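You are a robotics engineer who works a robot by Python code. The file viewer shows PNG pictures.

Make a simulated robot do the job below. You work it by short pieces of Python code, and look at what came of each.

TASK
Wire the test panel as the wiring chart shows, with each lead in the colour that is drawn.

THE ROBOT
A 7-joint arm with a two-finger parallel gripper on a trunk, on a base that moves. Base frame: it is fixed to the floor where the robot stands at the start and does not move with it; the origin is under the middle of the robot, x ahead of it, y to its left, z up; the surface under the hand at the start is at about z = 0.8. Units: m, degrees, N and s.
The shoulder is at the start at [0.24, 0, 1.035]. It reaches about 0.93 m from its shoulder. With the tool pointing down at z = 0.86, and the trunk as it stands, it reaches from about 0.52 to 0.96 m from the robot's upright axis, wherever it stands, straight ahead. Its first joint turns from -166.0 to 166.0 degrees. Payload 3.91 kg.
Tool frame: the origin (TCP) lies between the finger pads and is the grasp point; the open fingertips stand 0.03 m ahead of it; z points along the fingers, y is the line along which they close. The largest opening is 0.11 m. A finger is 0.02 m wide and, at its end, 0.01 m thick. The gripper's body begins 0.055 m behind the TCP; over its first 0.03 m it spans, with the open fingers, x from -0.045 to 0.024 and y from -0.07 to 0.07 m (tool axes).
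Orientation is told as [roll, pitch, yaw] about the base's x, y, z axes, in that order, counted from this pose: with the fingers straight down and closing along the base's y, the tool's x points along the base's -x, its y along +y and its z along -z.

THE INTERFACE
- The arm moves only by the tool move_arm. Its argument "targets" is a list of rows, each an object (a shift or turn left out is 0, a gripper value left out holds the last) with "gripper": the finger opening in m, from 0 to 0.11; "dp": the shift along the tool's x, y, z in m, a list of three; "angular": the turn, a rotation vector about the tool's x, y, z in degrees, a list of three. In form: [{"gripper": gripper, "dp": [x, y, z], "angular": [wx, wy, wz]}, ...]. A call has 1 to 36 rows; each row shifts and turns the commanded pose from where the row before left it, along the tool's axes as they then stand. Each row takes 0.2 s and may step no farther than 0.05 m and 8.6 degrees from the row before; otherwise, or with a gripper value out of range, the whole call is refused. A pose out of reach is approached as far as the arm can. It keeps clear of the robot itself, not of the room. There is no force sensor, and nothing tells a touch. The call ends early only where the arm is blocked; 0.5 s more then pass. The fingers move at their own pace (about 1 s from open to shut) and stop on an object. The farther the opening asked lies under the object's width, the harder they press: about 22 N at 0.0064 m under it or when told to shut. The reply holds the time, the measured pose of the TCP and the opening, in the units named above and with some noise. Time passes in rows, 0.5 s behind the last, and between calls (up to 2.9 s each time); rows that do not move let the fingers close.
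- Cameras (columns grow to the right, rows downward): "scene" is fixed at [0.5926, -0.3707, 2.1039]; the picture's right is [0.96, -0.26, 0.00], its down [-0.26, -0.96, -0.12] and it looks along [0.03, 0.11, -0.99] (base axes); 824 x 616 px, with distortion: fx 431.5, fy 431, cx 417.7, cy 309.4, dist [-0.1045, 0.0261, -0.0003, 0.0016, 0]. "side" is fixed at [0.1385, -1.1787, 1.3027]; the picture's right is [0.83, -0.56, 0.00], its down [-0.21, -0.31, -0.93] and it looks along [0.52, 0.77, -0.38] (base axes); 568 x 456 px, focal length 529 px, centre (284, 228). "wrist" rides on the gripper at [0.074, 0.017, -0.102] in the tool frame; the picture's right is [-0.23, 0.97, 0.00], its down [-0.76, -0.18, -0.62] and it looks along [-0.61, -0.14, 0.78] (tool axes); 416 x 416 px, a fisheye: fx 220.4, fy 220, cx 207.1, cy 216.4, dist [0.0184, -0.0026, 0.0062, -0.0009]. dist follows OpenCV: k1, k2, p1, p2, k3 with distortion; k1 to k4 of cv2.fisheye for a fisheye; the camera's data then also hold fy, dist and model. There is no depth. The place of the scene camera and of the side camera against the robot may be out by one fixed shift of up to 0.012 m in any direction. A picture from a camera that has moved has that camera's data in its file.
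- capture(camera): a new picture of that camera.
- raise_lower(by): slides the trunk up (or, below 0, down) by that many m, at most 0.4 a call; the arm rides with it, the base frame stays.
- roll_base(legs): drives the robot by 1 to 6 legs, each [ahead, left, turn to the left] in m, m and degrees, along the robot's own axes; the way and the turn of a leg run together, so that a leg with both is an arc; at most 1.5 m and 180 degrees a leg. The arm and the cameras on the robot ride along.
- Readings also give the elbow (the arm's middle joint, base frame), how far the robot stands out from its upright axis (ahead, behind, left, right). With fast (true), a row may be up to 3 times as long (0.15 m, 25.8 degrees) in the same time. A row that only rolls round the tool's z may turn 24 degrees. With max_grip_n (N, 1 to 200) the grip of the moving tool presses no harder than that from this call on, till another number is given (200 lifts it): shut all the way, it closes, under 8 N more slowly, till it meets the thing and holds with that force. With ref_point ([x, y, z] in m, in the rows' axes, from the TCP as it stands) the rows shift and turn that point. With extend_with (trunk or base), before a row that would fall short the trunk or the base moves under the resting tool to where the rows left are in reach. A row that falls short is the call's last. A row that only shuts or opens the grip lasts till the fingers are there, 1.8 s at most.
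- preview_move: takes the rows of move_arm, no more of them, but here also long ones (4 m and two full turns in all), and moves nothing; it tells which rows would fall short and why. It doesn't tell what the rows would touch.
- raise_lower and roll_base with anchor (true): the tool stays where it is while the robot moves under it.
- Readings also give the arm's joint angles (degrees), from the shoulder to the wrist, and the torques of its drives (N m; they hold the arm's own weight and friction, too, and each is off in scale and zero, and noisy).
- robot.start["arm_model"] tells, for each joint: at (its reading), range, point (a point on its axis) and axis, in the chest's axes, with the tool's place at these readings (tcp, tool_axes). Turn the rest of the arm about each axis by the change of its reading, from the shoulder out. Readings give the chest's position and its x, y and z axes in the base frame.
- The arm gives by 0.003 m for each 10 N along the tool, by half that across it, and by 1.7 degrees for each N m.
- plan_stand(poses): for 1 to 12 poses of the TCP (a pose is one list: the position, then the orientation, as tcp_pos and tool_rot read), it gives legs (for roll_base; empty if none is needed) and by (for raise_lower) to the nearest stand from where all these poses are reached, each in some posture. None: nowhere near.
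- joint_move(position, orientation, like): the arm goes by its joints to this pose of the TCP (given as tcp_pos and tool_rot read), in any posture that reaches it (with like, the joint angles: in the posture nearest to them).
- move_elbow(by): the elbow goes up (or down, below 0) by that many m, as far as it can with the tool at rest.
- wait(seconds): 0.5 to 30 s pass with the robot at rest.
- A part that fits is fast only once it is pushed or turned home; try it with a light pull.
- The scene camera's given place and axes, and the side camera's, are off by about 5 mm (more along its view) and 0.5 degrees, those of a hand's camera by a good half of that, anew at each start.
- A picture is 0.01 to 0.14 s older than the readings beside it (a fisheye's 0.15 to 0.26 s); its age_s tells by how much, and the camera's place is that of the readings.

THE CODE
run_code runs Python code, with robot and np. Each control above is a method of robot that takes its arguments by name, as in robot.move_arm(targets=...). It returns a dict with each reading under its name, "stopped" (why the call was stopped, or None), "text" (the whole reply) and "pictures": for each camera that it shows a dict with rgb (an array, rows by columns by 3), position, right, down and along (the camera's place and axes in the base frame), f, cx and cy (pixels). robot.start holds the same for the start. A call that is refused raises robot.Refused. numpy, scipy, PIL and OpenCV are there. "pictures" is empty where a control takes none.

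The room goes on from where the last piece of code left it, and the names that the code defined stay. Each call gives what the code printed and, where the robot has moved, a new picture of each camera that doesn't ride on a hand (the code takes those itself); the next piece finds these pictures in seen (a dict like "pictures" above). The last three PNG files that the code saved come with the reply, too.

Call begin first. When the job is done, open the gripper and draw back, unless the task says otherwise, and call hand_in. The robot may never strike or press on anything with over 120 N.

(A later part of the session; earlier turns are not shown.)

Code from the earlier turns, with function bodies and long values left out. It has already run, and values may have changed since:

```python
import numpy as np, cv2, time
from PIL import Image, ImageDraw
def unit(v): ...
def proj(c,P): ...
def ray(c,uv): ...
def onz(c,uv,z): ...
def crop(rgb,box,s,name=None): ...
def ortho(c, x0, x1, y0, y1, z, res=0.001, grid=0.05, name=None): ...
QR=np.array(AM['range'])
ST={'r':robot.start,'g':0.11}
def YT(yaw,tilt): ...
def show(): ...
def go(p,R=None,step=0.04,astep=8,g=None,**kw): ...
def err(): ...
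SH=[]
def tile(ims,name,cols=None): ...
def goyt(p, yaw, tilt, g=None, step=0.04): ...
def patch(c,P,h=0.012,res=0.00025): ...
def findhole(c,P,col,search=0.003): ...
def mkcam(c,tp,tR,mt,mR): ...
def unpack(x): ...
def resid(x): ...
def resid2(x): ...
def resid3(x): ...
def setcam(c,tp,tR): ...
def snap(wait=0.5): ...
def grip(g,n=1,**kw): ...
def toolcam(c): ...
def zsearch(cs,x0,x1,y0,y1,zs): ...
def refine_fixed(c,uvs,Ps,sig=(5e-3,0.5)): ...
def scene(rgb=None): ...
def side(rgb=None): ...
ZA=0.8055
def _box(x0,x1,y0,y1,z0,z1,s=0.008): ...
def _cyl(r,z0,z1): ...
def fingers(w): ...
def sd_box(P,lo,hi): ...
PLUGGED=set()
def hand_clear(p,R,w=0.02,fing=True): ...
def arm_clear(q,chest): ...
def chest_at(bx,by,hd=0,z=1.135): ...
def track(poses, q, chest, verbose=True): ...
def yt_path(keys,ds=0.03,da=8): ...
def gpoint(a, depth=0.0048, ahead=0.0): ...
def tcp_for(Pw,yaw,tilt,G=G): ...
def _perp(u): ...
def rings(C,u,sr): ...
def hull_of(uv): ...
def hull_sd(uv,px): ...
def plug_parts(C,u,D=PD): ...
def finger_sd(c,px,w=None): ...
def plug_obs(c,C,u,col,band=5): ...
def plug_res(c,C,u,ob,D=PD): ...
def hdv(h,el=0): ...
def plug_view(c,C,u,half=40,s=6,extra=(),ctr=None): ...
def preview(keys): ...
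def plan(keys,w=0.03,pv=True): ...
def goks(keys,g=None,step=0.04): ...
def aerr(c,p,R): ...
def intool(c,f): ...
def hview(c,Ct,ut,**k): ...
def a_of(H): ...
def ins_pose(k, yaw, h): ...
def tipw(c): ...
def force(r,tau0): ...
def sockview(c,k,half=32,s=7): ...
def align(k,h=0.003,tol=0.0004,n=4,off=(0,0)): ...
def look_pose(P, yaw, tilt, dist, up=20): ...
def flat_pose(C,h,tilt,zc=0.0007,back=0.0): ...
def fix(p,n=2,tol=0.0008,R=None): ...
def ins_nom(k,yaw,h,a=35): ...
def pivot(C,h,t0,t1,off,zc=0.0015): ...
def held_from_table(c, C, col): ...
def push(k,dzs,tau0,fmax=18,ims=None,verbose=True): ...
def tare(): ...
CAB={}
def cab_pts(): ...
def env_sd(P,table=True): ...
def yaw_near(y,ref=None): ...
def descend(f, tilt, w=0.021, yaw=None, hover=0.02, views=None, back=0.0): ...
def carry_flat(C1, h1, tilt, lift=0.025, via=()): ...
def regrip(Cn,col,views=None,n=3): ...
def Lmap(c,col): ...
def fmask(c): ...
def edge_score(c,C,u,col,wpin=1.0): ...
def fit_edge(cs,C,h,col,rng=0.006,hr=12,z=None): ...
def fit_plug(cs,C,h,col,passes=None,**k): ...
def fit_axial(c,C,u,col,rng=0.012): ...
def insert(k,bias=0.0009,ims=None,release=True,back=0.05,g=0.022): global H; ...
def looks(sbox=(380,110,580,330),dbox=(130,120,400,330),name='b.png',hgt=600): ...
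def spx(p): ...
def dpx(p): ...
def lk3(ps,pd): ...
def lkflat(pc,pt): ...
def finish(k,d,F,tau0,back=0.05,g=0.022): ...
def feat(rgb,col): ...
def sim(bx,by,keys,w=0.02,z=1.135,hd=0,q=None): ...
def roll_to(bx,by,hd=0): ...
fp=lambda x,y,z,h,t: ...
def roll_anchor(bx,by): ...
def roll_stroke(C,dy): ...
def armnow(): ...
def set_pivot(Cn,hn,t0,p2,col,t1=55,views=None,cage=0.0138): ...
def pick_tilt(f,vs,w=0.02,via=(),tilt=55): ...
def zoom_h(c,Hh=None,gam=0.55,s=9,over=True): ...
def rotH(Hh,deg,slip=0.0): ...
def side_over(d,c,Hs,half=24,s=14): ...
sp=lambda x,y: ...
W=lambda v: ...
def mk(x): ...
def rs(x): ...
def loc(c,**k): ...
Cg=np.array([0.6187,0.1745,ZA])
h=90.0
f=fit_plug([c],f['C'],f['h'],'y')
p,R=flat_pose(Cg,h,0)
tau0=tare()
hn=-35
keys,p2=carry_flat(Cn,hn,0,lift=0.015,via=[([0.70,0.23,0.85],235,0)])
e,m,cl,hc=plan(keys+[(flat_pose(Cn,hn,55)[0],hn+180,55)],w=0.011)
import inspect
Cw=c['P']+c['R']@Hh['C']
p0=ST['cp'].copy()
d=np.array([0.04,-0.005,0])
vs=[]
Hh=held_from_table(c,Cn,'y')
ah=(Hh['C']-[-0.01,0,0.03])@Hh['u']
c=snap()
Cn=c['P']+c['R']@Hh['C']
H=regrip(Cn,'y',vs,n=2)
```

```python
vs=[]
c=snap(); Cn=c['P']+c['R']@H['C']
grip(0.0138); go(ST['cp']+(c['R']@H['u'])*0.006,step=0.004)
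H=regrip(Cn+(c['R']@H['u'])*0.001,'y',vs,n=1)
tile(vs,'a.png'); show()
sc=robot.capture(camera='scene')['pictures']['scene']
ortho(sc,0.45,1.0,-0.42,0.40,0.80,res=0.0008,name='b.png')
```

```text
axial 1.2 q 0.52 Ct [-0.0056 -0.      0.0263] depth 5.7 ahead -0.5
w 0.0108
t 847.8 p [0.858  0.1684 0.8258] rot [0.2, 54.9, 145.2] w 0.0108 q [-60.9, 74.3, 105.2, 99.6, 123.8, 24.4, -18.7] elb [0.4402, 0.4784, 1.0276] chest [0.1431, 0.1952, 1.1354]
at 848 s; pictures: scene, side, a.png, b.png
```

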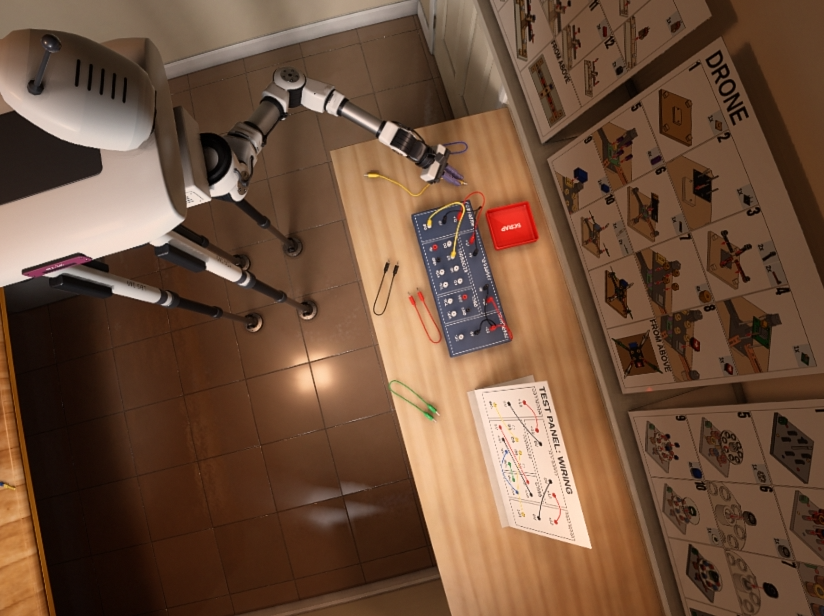

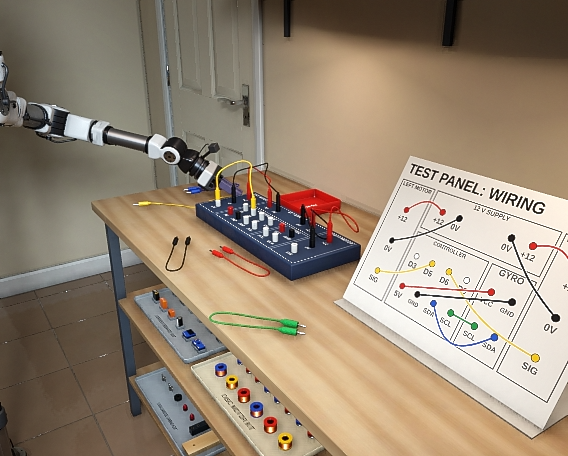

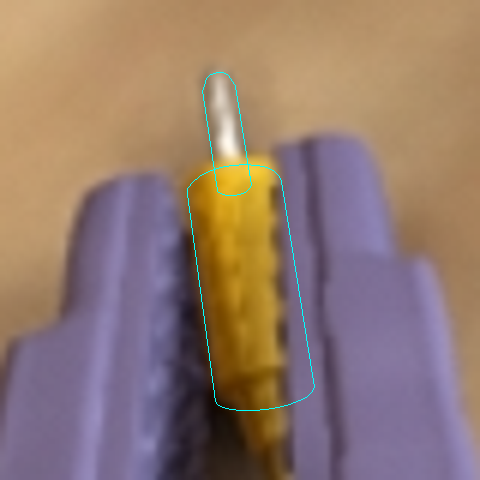

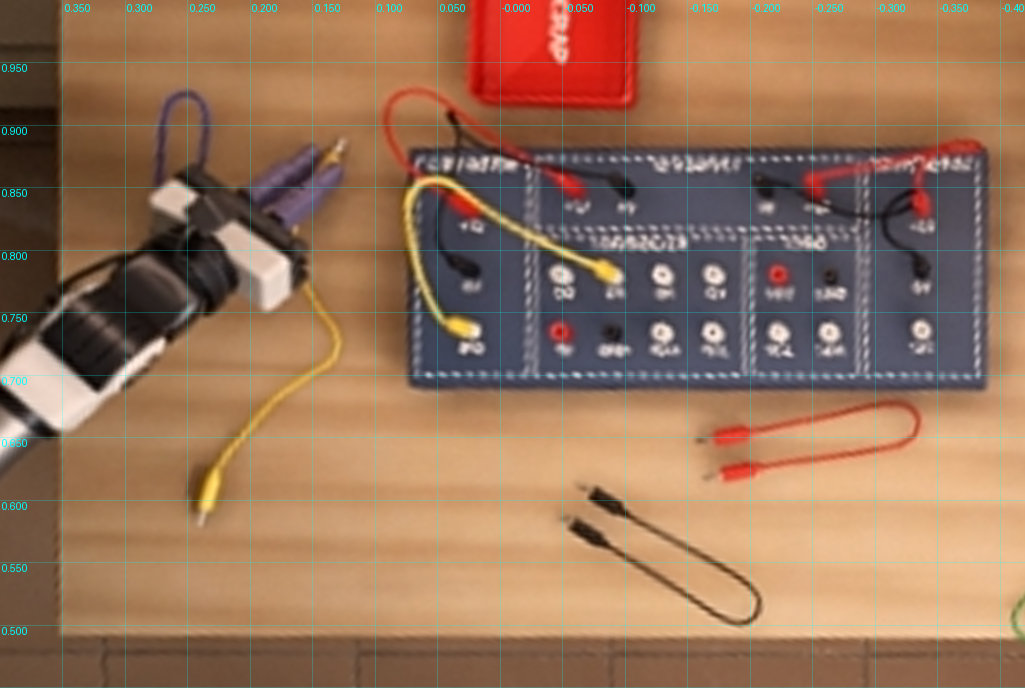

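```python
a=a_of(H); print('a',a)
p0=ST['cp'].copy()
keys=[(p0+[0,0,0.04],145,52),((0.78,0.16,0.90),135,30),((0.70,0.11,0.91),110,8),((0.66,0.02,0.91),85,0)]
e,m,cl,hc=plan(keys,0.011)
assert e<0.002 and min(v[0] for v in hc.values())>0.012
goks(keys,step=0.025)
show(); looks((330,130,560,400),(90,120,400,340))
```

```text
a 35.095412531430235
ik 0.0 (np.float64(30.1), 2) (0.107, 'table') {'body': (0.038, 'cable'), 'neck': (0.075, 'table'), 'cam': (0.084, 'cable'), 'fing': (0.039, 'panel')}
every row is in reach
t 853.8 p [0.6594 0.0199 0.9112] rot [0.0, 0.2, 85.0] w 0.0107 q [-32.1, 105.6, 103.1, 114.0, 80.5, 71.8, 16.4] elb [0.556, 0.3511, 1.2206] chest [0.1428, 0.1953, 1.133]
at 855 s; pictures: scene, side, b.png
```

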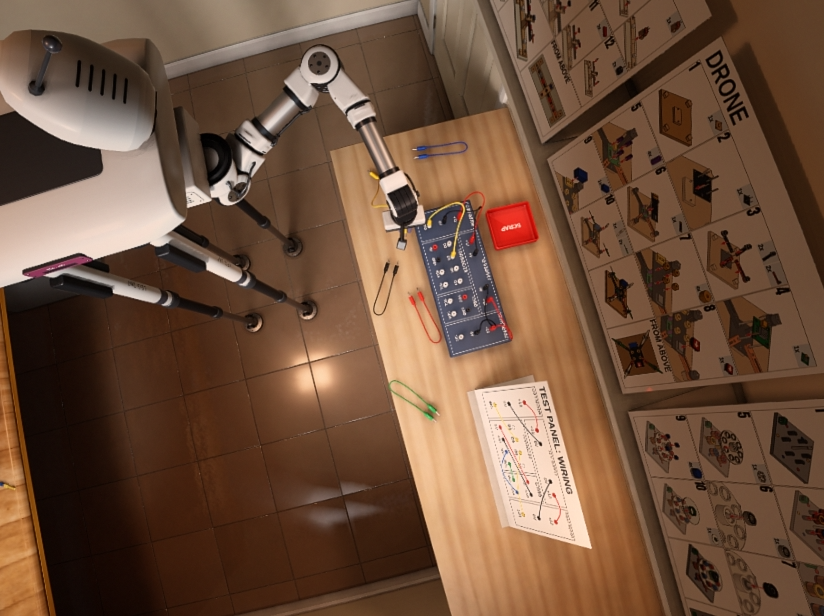

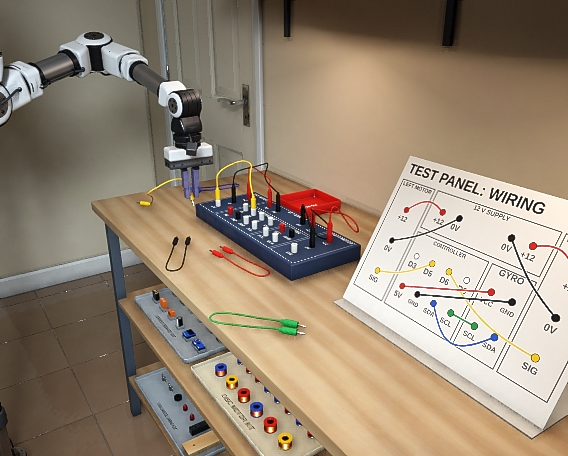

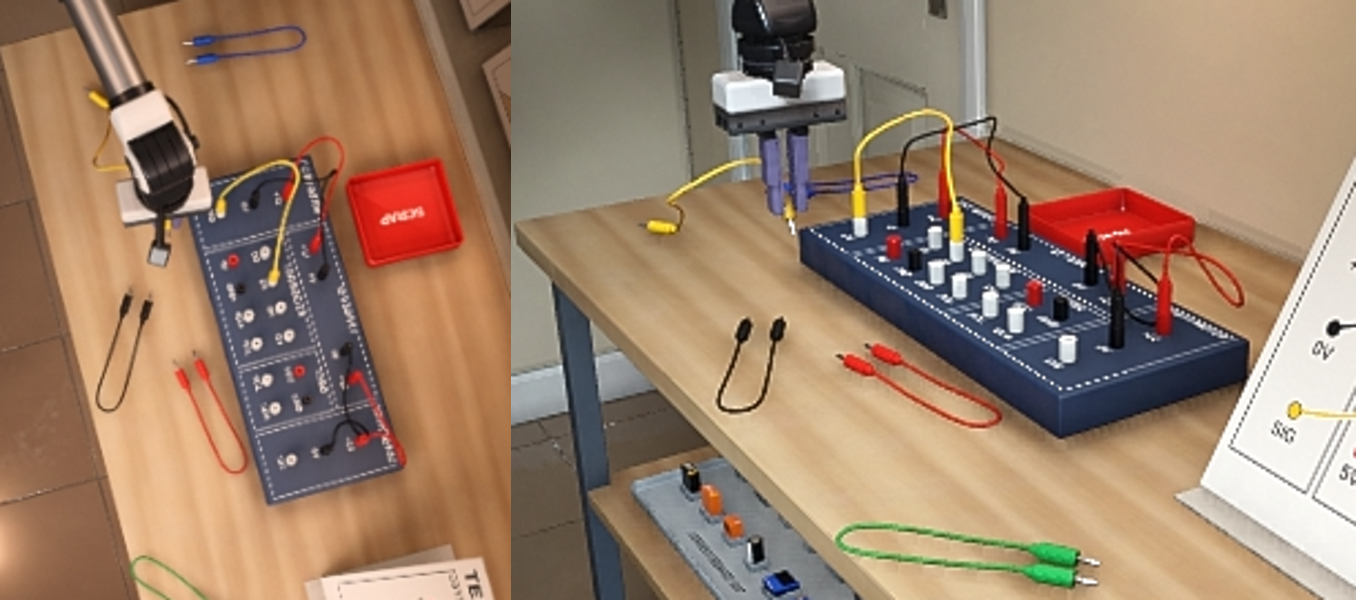

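```python
roll_anchor(-0.01,-0.02); show()
keys=[((0.65,-0.08,0.91),70,-10),((0.64,-0.20,0.91),60,-20),((0.64,-0.26,0.91),55,-25)]
e,m,cl,hc=plan(keys,0.011)
assert e<0.002 and min(v[0] for v in hc.values())>0.012
goks(keys,step=0.025)
show(); looks((330,130,560,400),(90,120,400,340))
```

```text
base [-0.0127, -0.0247, -0.2] [ 0.1 -2.2  0.1]
t 862.9 p [0.6601 0.0178 0.9101] rot [0.3, -0.2, 85.1] w 0.0107 q [-61.6, 106.9, 103.5, 117.2, 80.4, 71.1, 42.8] elb [0.4229, 0.2641, 1.2281] chest [0.1282, -0.0233, 1.133]
ik 0.0 (np.float64(21.0), 6) (0.157, 'cable') {'body': (0.046, 'cable'), 'neck': (0.113, 'cable'), 'cam': (0.153, 'table'), 'fing': (0.044, 'panel')}
every row is in reach
t 868.3 p [ 0.6386 -0.2588  0.9111] rot [-0.1, -25.0, 55.3] w 0.0107 q [-10.5, 107.2, 108.5, 109.1, 91.5, 89.2, 28.5] elb [0.5762, 0.0074, 1.2274] chest [0.1275, -0.0235, 1.132]
at 869 s; pictures: scene, side, b.png
```

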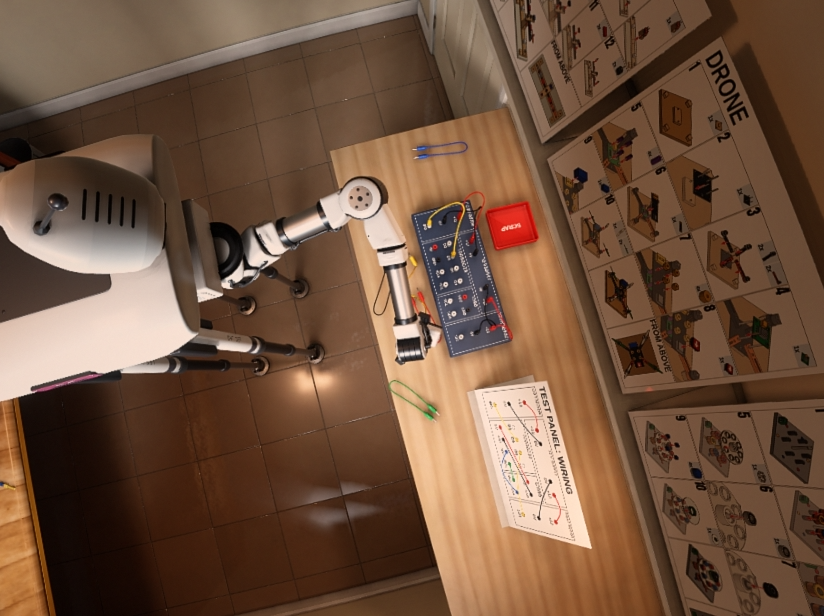

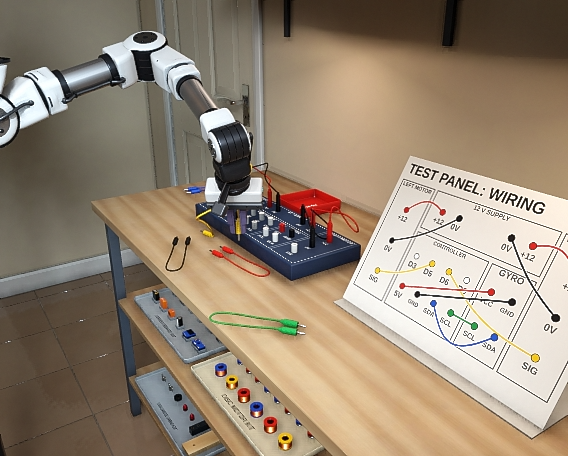

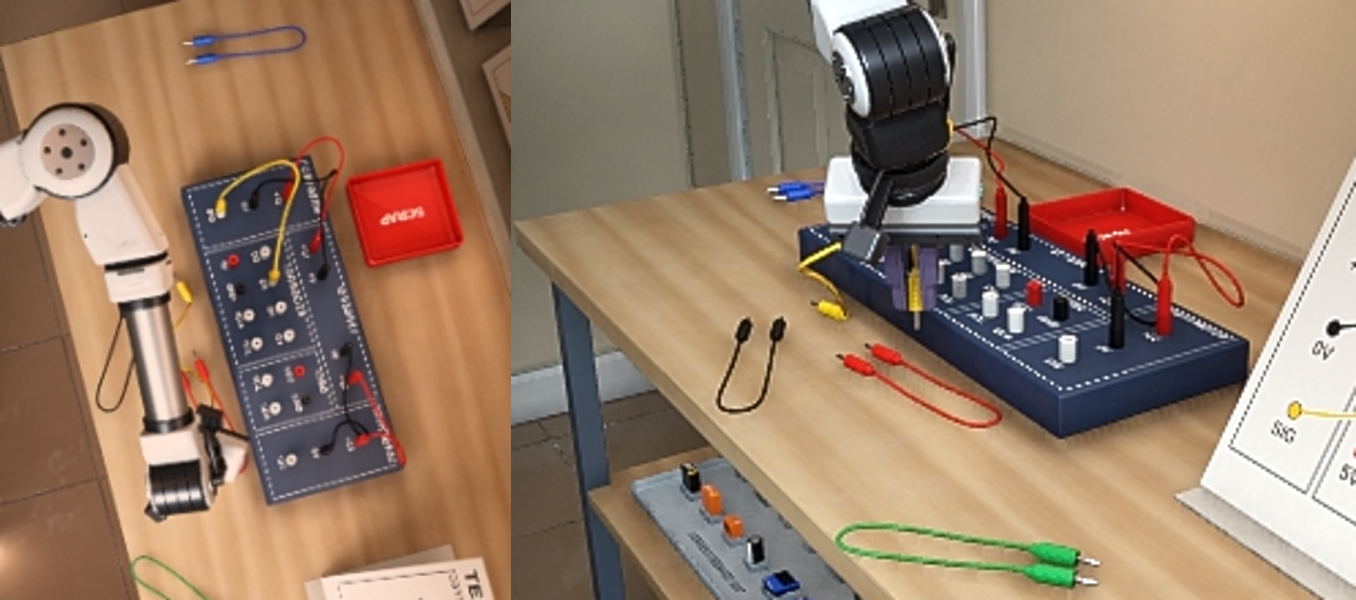

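```python
yaw=25; p1,R1=ins_pose('D6',yaw,0.018); print(p1)
keys=[((0.68,-0.24,0.935),45,-30),((0.74,-0.17,0.945),30,-a),(p1+[0,0,0.015],yaw,-a),(p1,yaw,-a)]
e,m,cl,hc=plan(keys,0.011)
assert e<0.002 and min(v[0] for v in hc.values())>0.012
goks(keys,step=0.025)
c=snap(); loc(c); tile([sockview(c,'D6'),crop(c['rgb'],(0,0,416,416),448/416)],'a.png')
show(); looks((330,130,560,400),(90,120,400,340))
```

```text
[ 0.7613 -0.1338  0.9228]
ik 0.0 (np.float64(19.4), 2) (0.184, 'posts') {'body': (0.096, 'posts'), 'neck': (0.141, 'posts'), 'cam': (0.113, 'panel'), 'fing': (0.021, 'posts')}
every row is in reach
loc 10 [ 0.69  0.53 -0.1   0.02 -0.02  0.  ] rms px 0.12
t 877.7 p [ 0.7607 -0.1338  0.9232] rot [0.2, -35.0, 25.2] w 0.0107 q [-31.9, 106.8, 108.4, 112.5, 115.7, 77.6, 67.8] elb [0.5395, 0.1323, 1.2277] chest [0.1283, -0.0238, 1.1334]
at 878 s; pictures: scene, side, a.png, b.png
```

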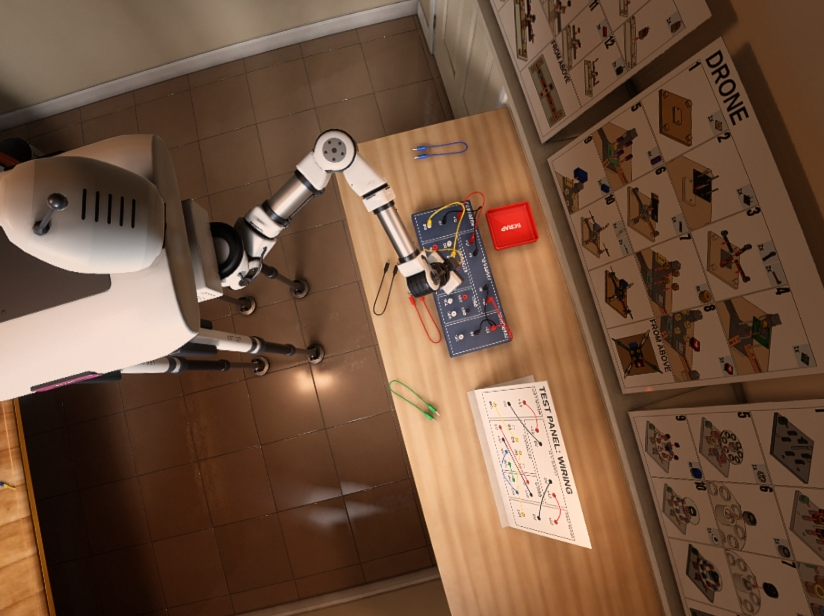

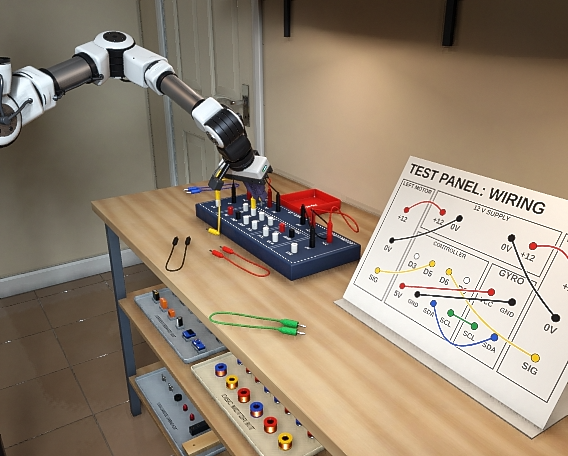

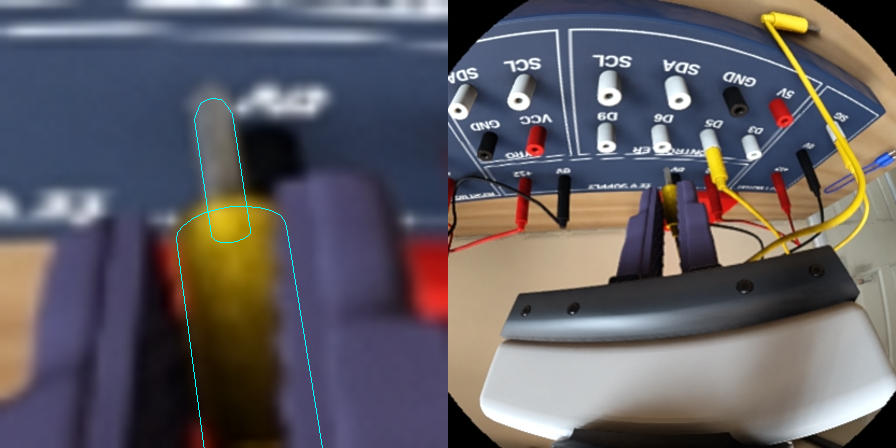

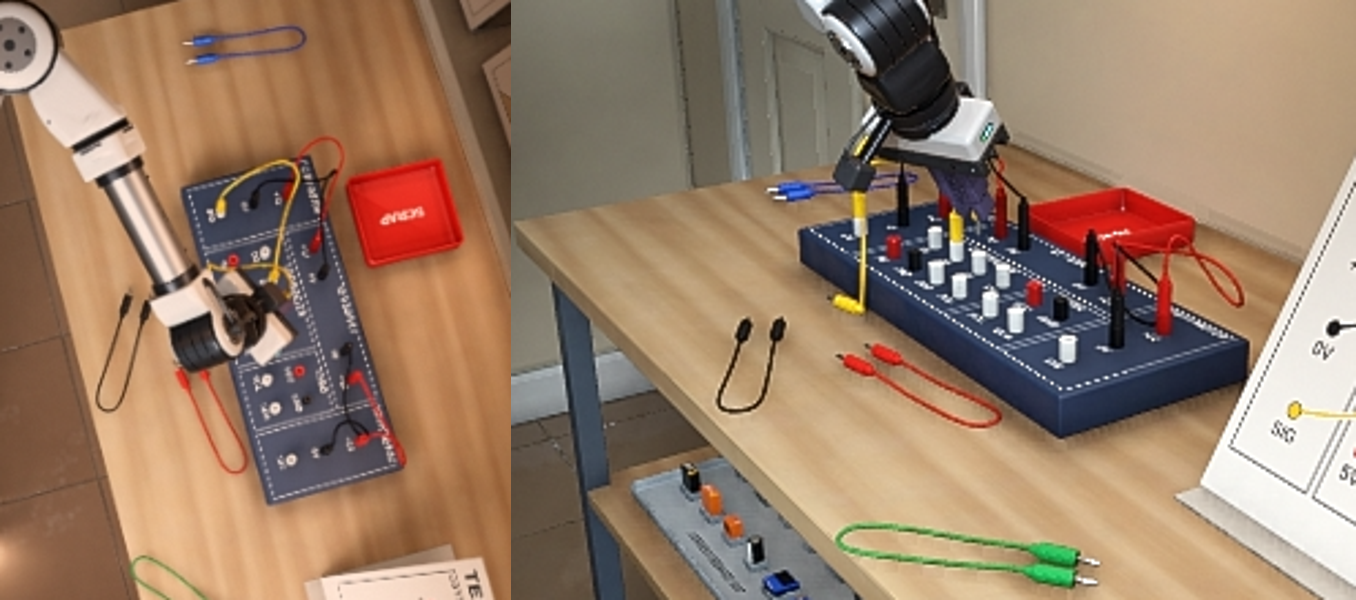

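```python
ims=[]
ok=insert('D6',bias=0.0008,ims=ims); print(ok, PLUGGED)
tile(ims,'a.png'); show(); looks((330,130,560,400),(90,120,400,340))
```

```text
tip err [ 1.32 -0.35 -1.31] axis [-0.002  0.001 -1.   ]
tip err [ 0.37 -0.15 -0.33] axis [-0.002  0.001 -1.   ]
  tip [ 0.4  0.5 -1.3] F [ 0.2 -0.2 -0.2]
  tip [ 0.8  0.7 -4.3] F [0.5 0.2 3.6]
  tip [ 0.6  0.7 -9.2] F [-0.2  0.4  6.9]
  tip [  0.6   0.7 -10.6] F [-0.6  0.8 10.3]
  tip [  0.9   0.6 -14.3] F [-0.4  0.8  9.3]
  tip [  0.6   0.5 -15. ] F [-0.6 -0.3 10.4]
  tip [  0.7   0.5 -15. ] F [-0.4  1.1 14.5]
  tip [  0.8   0.5 -15.2] F [-0.7  1.8 18.1]
pull test: moved 0.1 mm at -2.7 N OK
True {'L12', 'S0R', 'R0', 'S12L', 'LSIG', 'D5', 'S12R', 'D6', 'R12', 'L0', 'S0L'}
t 899.3 p [ 0.7364 -0.1455  0.9278] rot [0.1, -35.4, 25.3] w 0.022 q [-31.4, 107.6, 107.2, 116.6, 115.3, 80.4, 64.0] elb [0.5417, 0.1279, 1.2282] chest [0.1275, -0.0231, 1.1314]
at 899 s; pictures: scene, side, a.png, b.png
```

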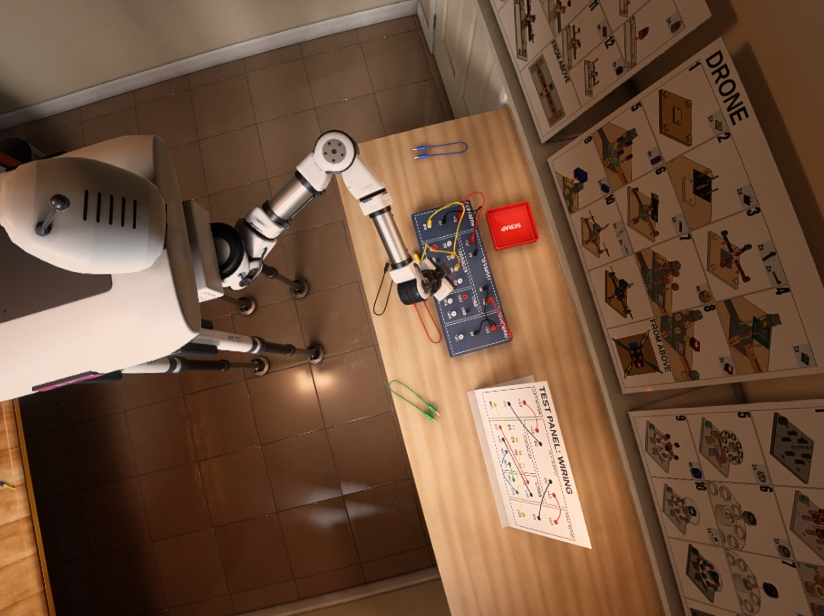

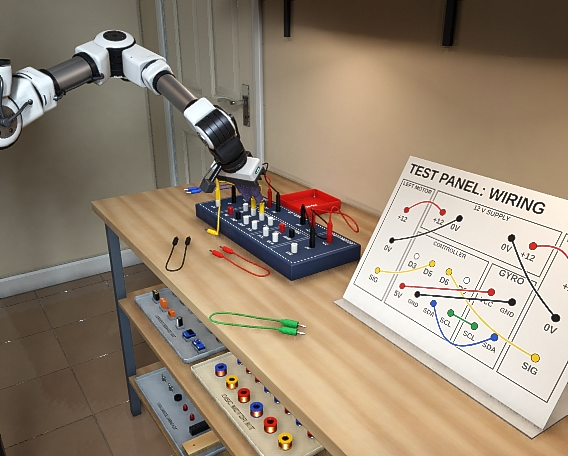

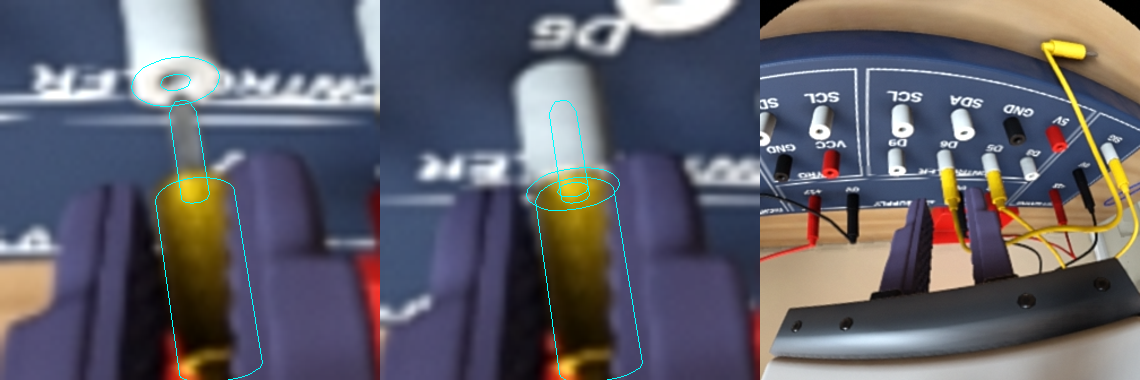

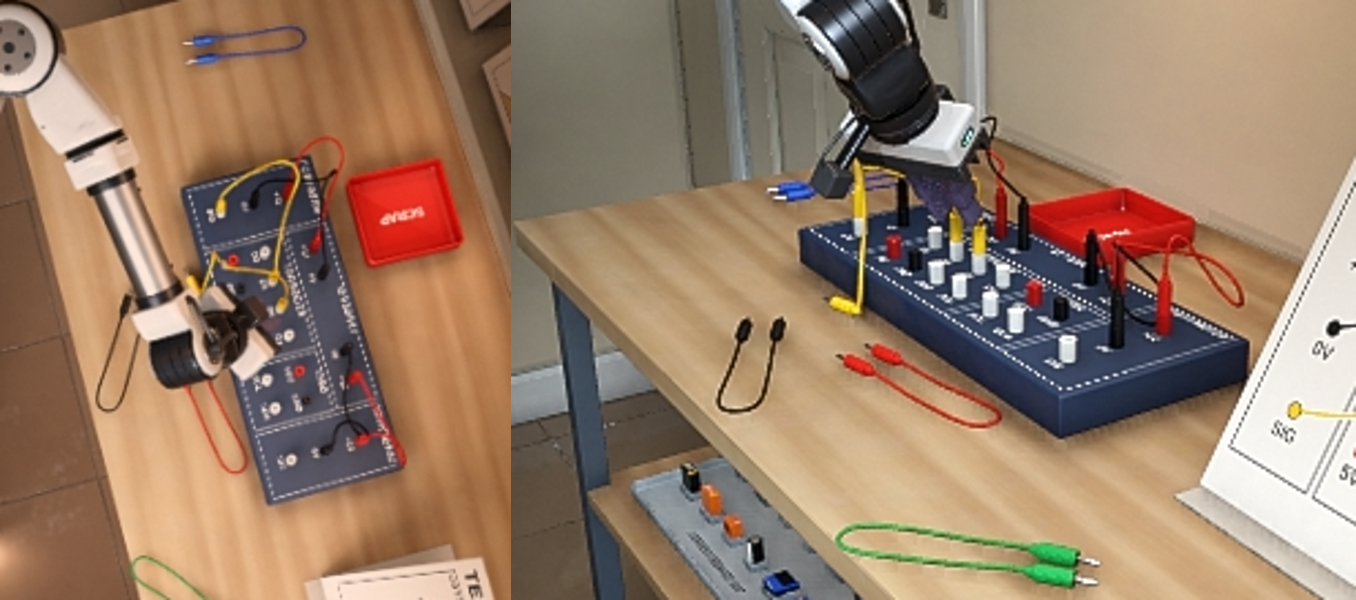

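```python
keys=[(ST['cp']+[-0.03,-0.03,0.06],30,-30),((0.66,-0.15,1.02),70,-5),((0.64,-0.09,1.02),130,0)]
e,m,cl,hc=plan(keys,0.022)
assert e<0.002 and min(v[0] for v in hc.values())>0.012
goks(keys,step=0.04)
c=snap(); loc(c); crop(c['rgb'],(0,0,416,416),2).save('a.png')
show(); looks((330,130,560,400),(90,120,400,340))
for t in (-20,-10,0,20,55):
    p,R=flat_pose(np.array([0.7,0,ZA]),0,t); print(t,p,(R.T@(np.array([0.7,0,ZA])-p)).round(4))
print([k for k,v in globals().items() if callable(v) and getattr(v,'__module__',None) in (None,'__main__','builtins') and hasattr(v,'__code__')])
```

```text
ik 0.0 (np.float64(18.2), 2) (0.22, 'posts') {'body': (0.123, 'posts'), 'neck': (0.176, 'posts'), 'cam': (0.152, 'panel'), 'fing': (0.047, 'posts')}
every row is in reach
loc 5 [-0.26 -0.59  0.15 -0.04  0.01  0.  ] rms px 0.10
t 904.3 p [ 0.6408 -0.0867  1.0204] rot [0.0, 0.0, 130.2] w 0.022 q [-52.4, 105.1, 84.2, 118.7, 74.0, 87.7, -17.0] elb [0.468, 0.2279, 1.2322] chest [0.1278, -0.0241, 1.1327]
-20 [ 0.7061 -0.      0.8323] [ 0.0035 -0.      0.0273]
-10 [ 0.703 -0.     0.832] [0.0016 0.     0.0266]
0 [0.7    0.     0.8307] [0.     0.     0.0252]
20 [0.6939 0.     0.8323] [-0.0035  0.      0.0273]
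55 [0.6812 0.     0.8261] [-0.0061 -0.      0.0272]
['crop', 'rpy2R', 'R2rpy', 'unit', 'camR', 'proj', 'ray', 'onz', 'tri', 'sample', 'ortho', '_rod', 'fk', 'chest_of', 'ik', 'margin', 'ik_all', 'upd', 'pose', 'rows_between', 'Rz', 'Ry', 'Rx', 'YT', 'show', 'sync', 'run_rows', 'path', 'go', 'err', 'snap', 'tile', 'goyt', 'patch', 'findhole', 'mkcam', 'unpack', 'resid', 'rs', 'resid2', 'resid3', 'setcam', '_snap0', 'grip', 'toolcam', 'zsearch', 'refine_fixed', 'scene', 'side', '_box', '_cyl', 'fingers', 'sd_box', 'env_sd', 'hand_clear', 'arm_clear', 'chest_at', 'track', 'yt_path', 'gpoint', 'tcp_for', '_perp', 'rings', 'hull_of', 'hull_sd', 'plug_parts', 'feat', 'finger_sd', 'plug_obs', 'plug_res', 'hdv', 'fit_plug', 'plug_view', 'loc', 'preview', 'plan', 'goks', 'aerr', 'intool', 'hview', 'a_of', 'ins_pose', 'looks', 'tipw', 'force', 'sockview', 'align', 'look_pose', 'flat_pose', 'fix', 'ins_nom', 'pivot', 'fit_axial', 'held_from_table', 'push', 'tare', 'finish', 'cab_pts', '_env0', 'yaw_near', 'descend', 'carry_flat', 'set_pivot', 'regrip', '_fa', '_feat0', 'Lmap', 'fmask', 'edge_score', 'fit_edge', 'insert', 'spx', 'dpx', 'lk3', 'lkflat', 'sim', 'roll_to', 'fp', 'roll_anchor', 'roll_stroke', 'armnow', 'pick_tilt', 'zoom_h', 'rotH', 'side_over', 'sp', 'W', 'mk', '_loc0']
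at 904 s; pictures: scene, side, a.png, b.png
```

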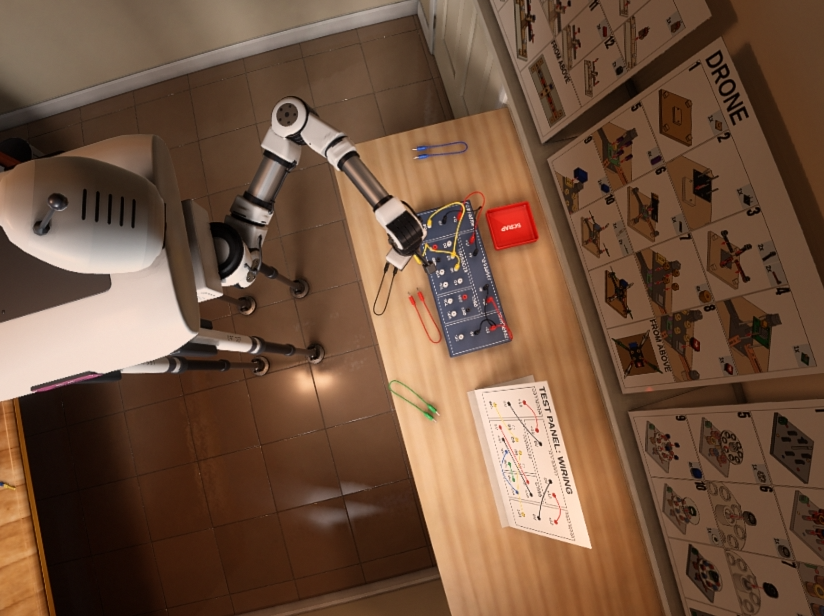

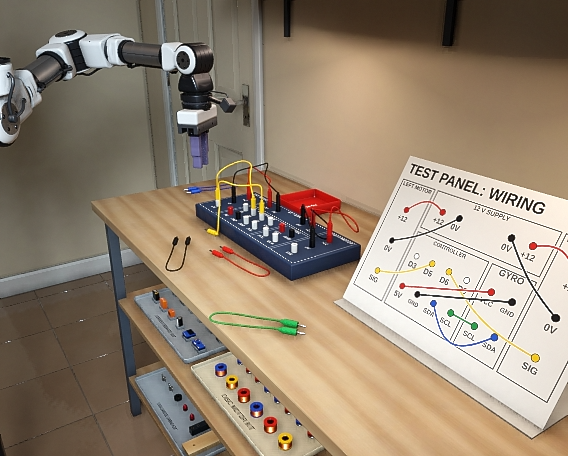

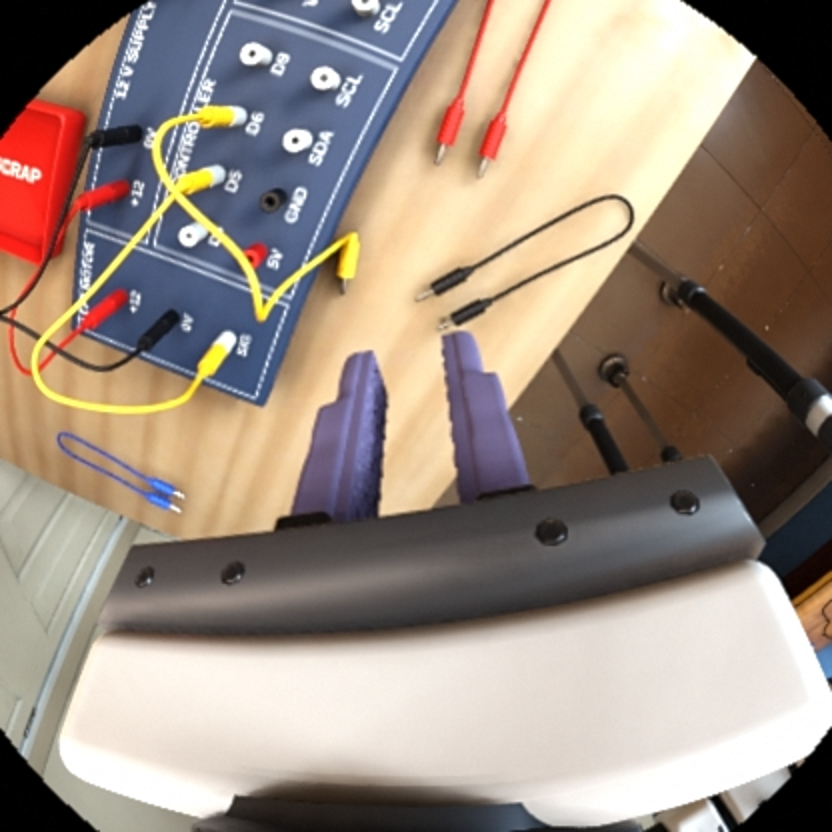

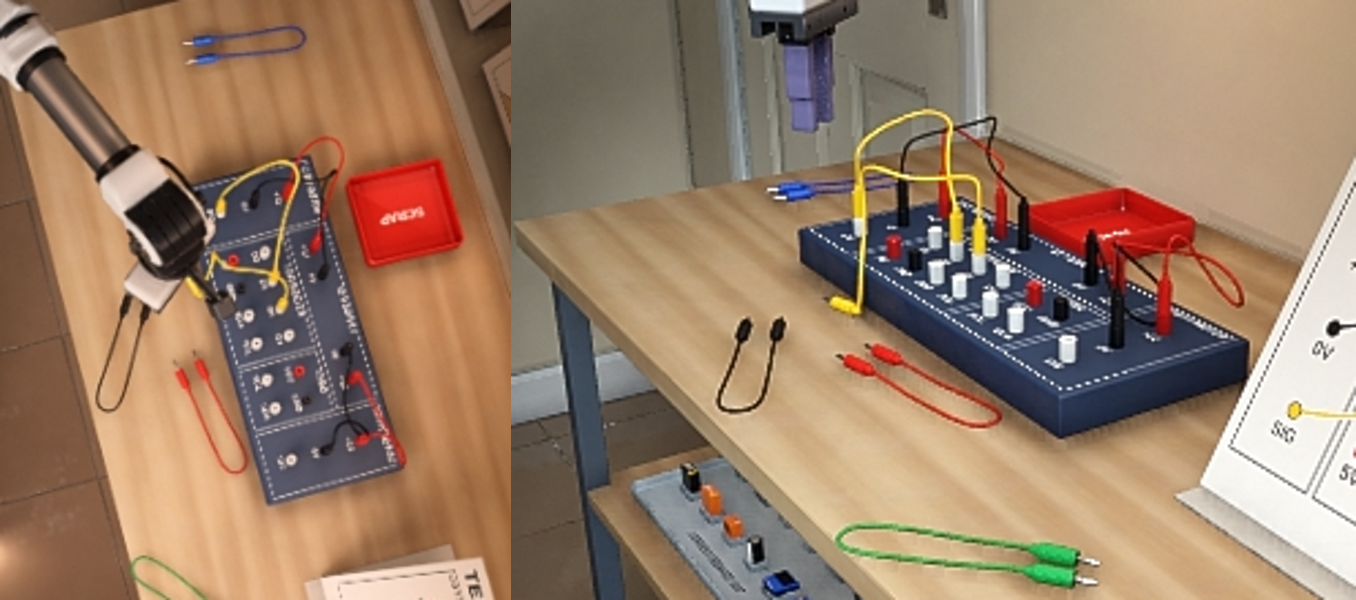

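```python
P=onz(c,[(347/2,259/2),(344/2,292/2)],ZA); print(P); h0=np.degrees(np.arctan2(*(P[1]-P[0])[[1,0]])); print(h0)
f=fit_plug([c],P[0],h0,'y'); print(f)
tile([plug_view(c,f['C'],f['u'],half=30,s=8)],'a.png')
print(QR)
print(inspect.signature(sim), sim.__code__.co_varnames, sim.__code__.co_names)
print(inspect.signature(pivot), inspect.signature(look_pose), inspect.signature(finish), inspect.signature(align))
print(CAB)
print(lk3((215,257),(860,168)), lk3((272,278),(970,178)))
```

```text
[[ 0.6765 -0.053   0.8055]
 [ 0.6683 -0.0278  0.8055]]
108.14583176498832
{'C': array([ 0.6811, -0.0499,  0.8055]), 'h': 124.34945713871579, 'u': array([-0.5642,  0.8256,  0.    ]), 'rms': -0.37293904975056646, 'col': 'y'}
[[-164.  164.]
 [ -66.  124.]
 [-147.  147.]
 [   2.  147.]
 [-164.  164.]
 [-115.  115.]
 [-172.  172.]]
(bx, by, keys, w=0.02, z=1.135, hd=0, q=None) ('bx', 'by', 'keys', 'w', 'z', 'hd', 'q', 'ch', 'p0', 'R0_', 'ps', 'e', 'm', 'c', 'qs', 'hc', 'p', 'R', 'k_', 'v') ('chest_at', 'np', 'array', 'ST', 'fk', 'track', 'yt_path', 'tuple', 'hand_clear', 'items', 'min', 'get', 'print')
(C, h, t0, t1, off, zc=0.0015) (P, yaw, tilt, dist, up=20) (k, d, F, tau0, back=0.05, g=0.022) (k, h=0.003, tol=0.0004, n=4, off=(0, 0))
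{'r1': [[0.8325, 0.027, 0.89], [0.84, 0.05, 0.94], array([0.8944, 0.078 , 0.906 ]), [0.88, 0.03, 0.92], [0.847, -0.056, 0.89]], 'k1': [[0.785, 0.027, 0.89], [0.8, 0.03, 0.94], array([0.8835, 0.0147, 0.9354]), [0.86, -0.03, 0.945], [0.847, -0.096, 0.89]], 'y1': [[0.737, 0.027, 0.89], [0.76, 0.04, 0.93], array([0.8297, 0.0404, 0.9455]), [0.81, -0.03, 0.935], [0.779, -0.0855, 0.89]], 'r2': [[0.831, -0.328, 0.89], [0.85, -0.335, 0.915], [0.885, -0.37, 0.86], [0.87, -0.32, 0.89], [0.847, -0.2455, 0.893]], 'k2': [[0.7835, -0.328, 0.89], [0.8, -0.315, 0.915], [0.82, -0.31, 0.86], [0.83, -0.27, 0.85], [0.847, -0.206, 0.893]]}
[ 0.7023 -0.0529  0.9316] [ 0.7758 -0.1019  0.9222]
at 904 s; pictures: a.png
```

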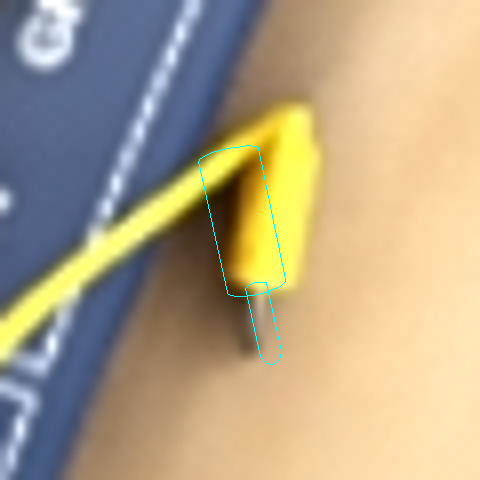

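```python
cA=c
G=np.array([0.692,-0.0635,0.862])
def cab_pose(G,yaw,tilt,deep=0.008):
    R=YT(yaw,tilt); return G-R@np.array([0,0,0.03-deep]),R
yaw,tilt=45,-35
p,R=cab_pose(G,yaw,tilt); pre=p-R[:,2]*0.035-hdv(yaw)*0.01
keys=[((0.63,-0.11,1.0),80,-15),(pre+[0,0,0.04],yaw,tilt),(pre,yaw,tilt),(p,yaw,tilt),(p+[-0.04,0.015,0],yaw,tilt)]
e,m,cl,hc=plan(keys,0.03)
assert e<0.002 and min(v[0] for v in hc.values())>0.008
goks(keys[:3],g=0.03,step=0.03)
c=snap(); loc(c); im=crop(c['rgb'],(0,0,416,416),2); d=ImageDraw.Draw(im)
for P in (G,[0.683,-0.072,0.807],[0.702,-0.053,0.93]):
    u=(proj(c,P)[0]+.5)*2; d.ellipse([u[0]-4,u[1]-4,u[0]+4,u[1]+4],outline=(0,255,255))
im.save('a.png')
show(); looks((330,130,560,400),(90,120,400,340))
```

```text
ik 0.0 (np.float64(15.8), 4) (0.167, 'panel') {'body': (0.062, 'posts'), 'neck': (0.123, 'panel'), 'cam': (0.102, 'table'), 'fing': (0.01, 'panel')}
every row is in reach
loc 5 [ 0.25  0.1   0.11 -0.02  0.   -0.01] rms px 0.15
t 909.0 p [ 0.6605 -0.0904  0.9095] rot [0.1, -34.8, 44.9] w 0.0296 q [-36.1, 106.2, 107.9, 127.0, 111.9, 91.3, 42.3] elb [0.5275, 0.1543, 1.2234] chest [0.1268, -0.023, 1.1315]
at 909 s; pictures: scene, side, a.png, b.png
```

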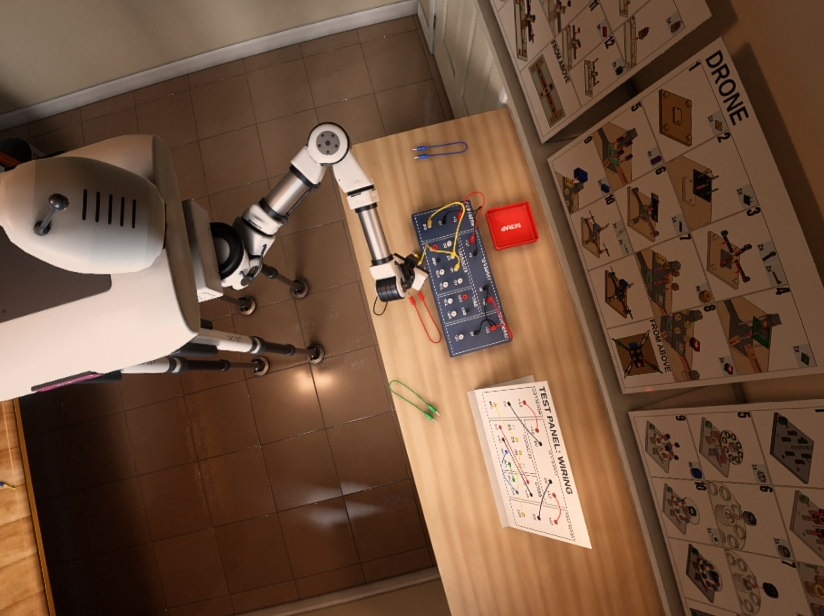

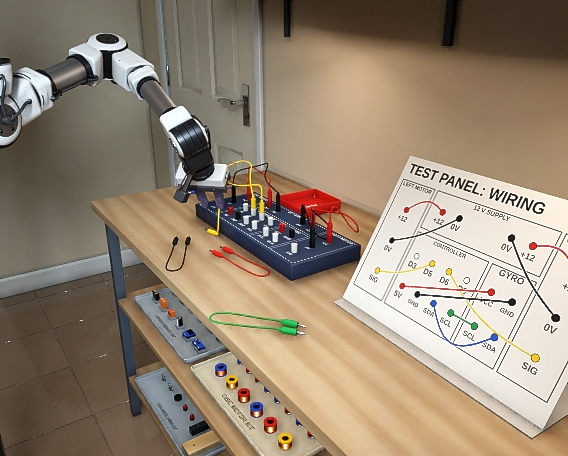

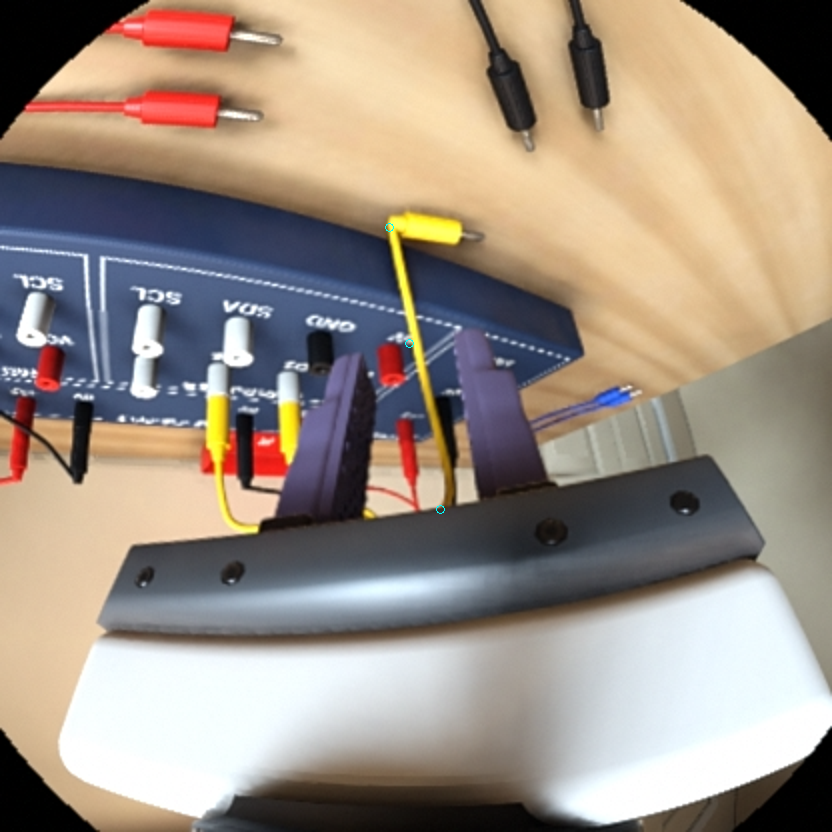

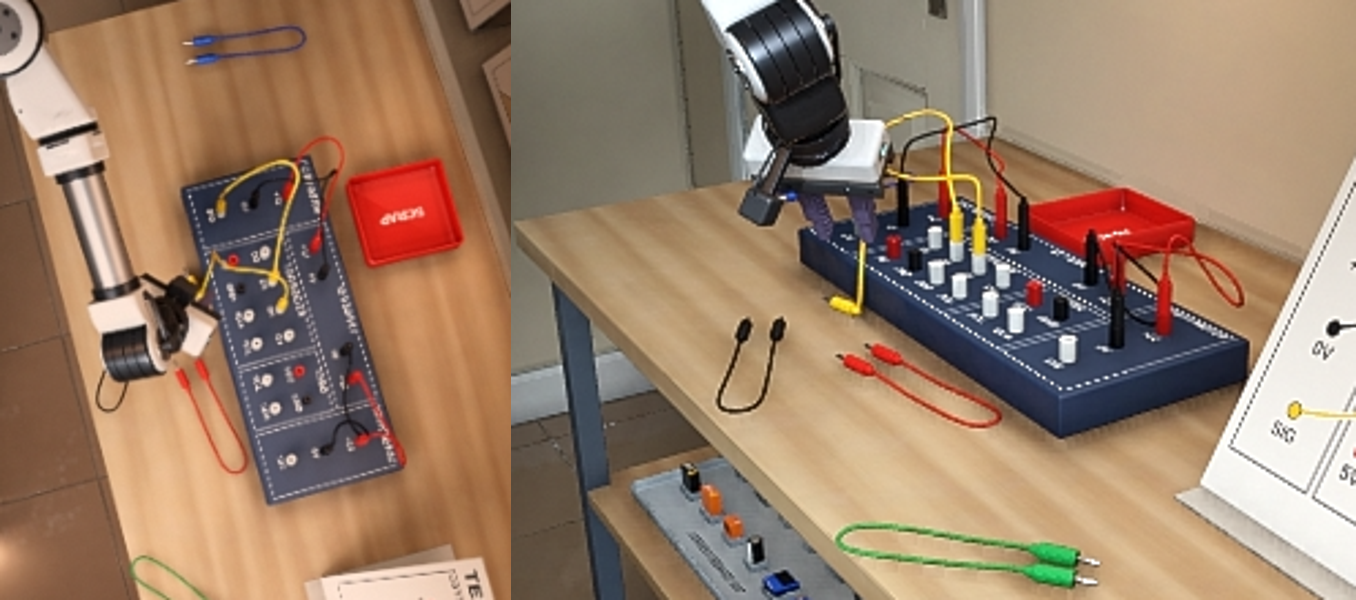

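```python
def plane(c,a,b):
    r=ray(c,[a,b]); n=unit(np.cross(r[0],r[1])); return n,n@c['position']
n1,d1=plane(cA,(340/2,246/2),(280/2,290/2)); n2,d2=plane(c,(399/2,260/2),(430/2,400/2))
G=np.linalg.solve(np.array([n1,n2,[0,0,1]]),[d1,d2,0.860]); print(G)
assert np.linalg.norm(G-[0.692,-0.0635,0.86])<0.012
p,R=cab_pose(G,yaw,tilt); print(hand_clear(p,R,0.024))
go(p,R,step=0.015,g=0.024); c=snap(); v=[crop(c['rgb'],(100,60,316,276),2)]
grip(0.0,max_grip_n=10); c=snap(); print('w',c['w']); v.append(crop(c['rgb'],(100,60,316,276),2))
go(p+[-0.012,0.004,0.004],step=0.006); go(p+[-0.038,0.014,0.002],step=0.008); go(p+[-0.038,0.014,-0.001],step=0.008); c=snap(); v.append(crop(c['rgb'],(100,60,316,276),2))
tile(v,'a.png'); looks((330,130,560,400),(90,120,400,340))
```

```text
[ 0.6948 -0.0567  0.86  ]
{'body': (0.06, 'posts'), 'neck': (0.12, 'panel'), 'cam': (0.1, 'table'), 'fing': (0.008, 'panel')}
w 0.0033
at 917 s; pictures: scene, side, a.png, b.png
```

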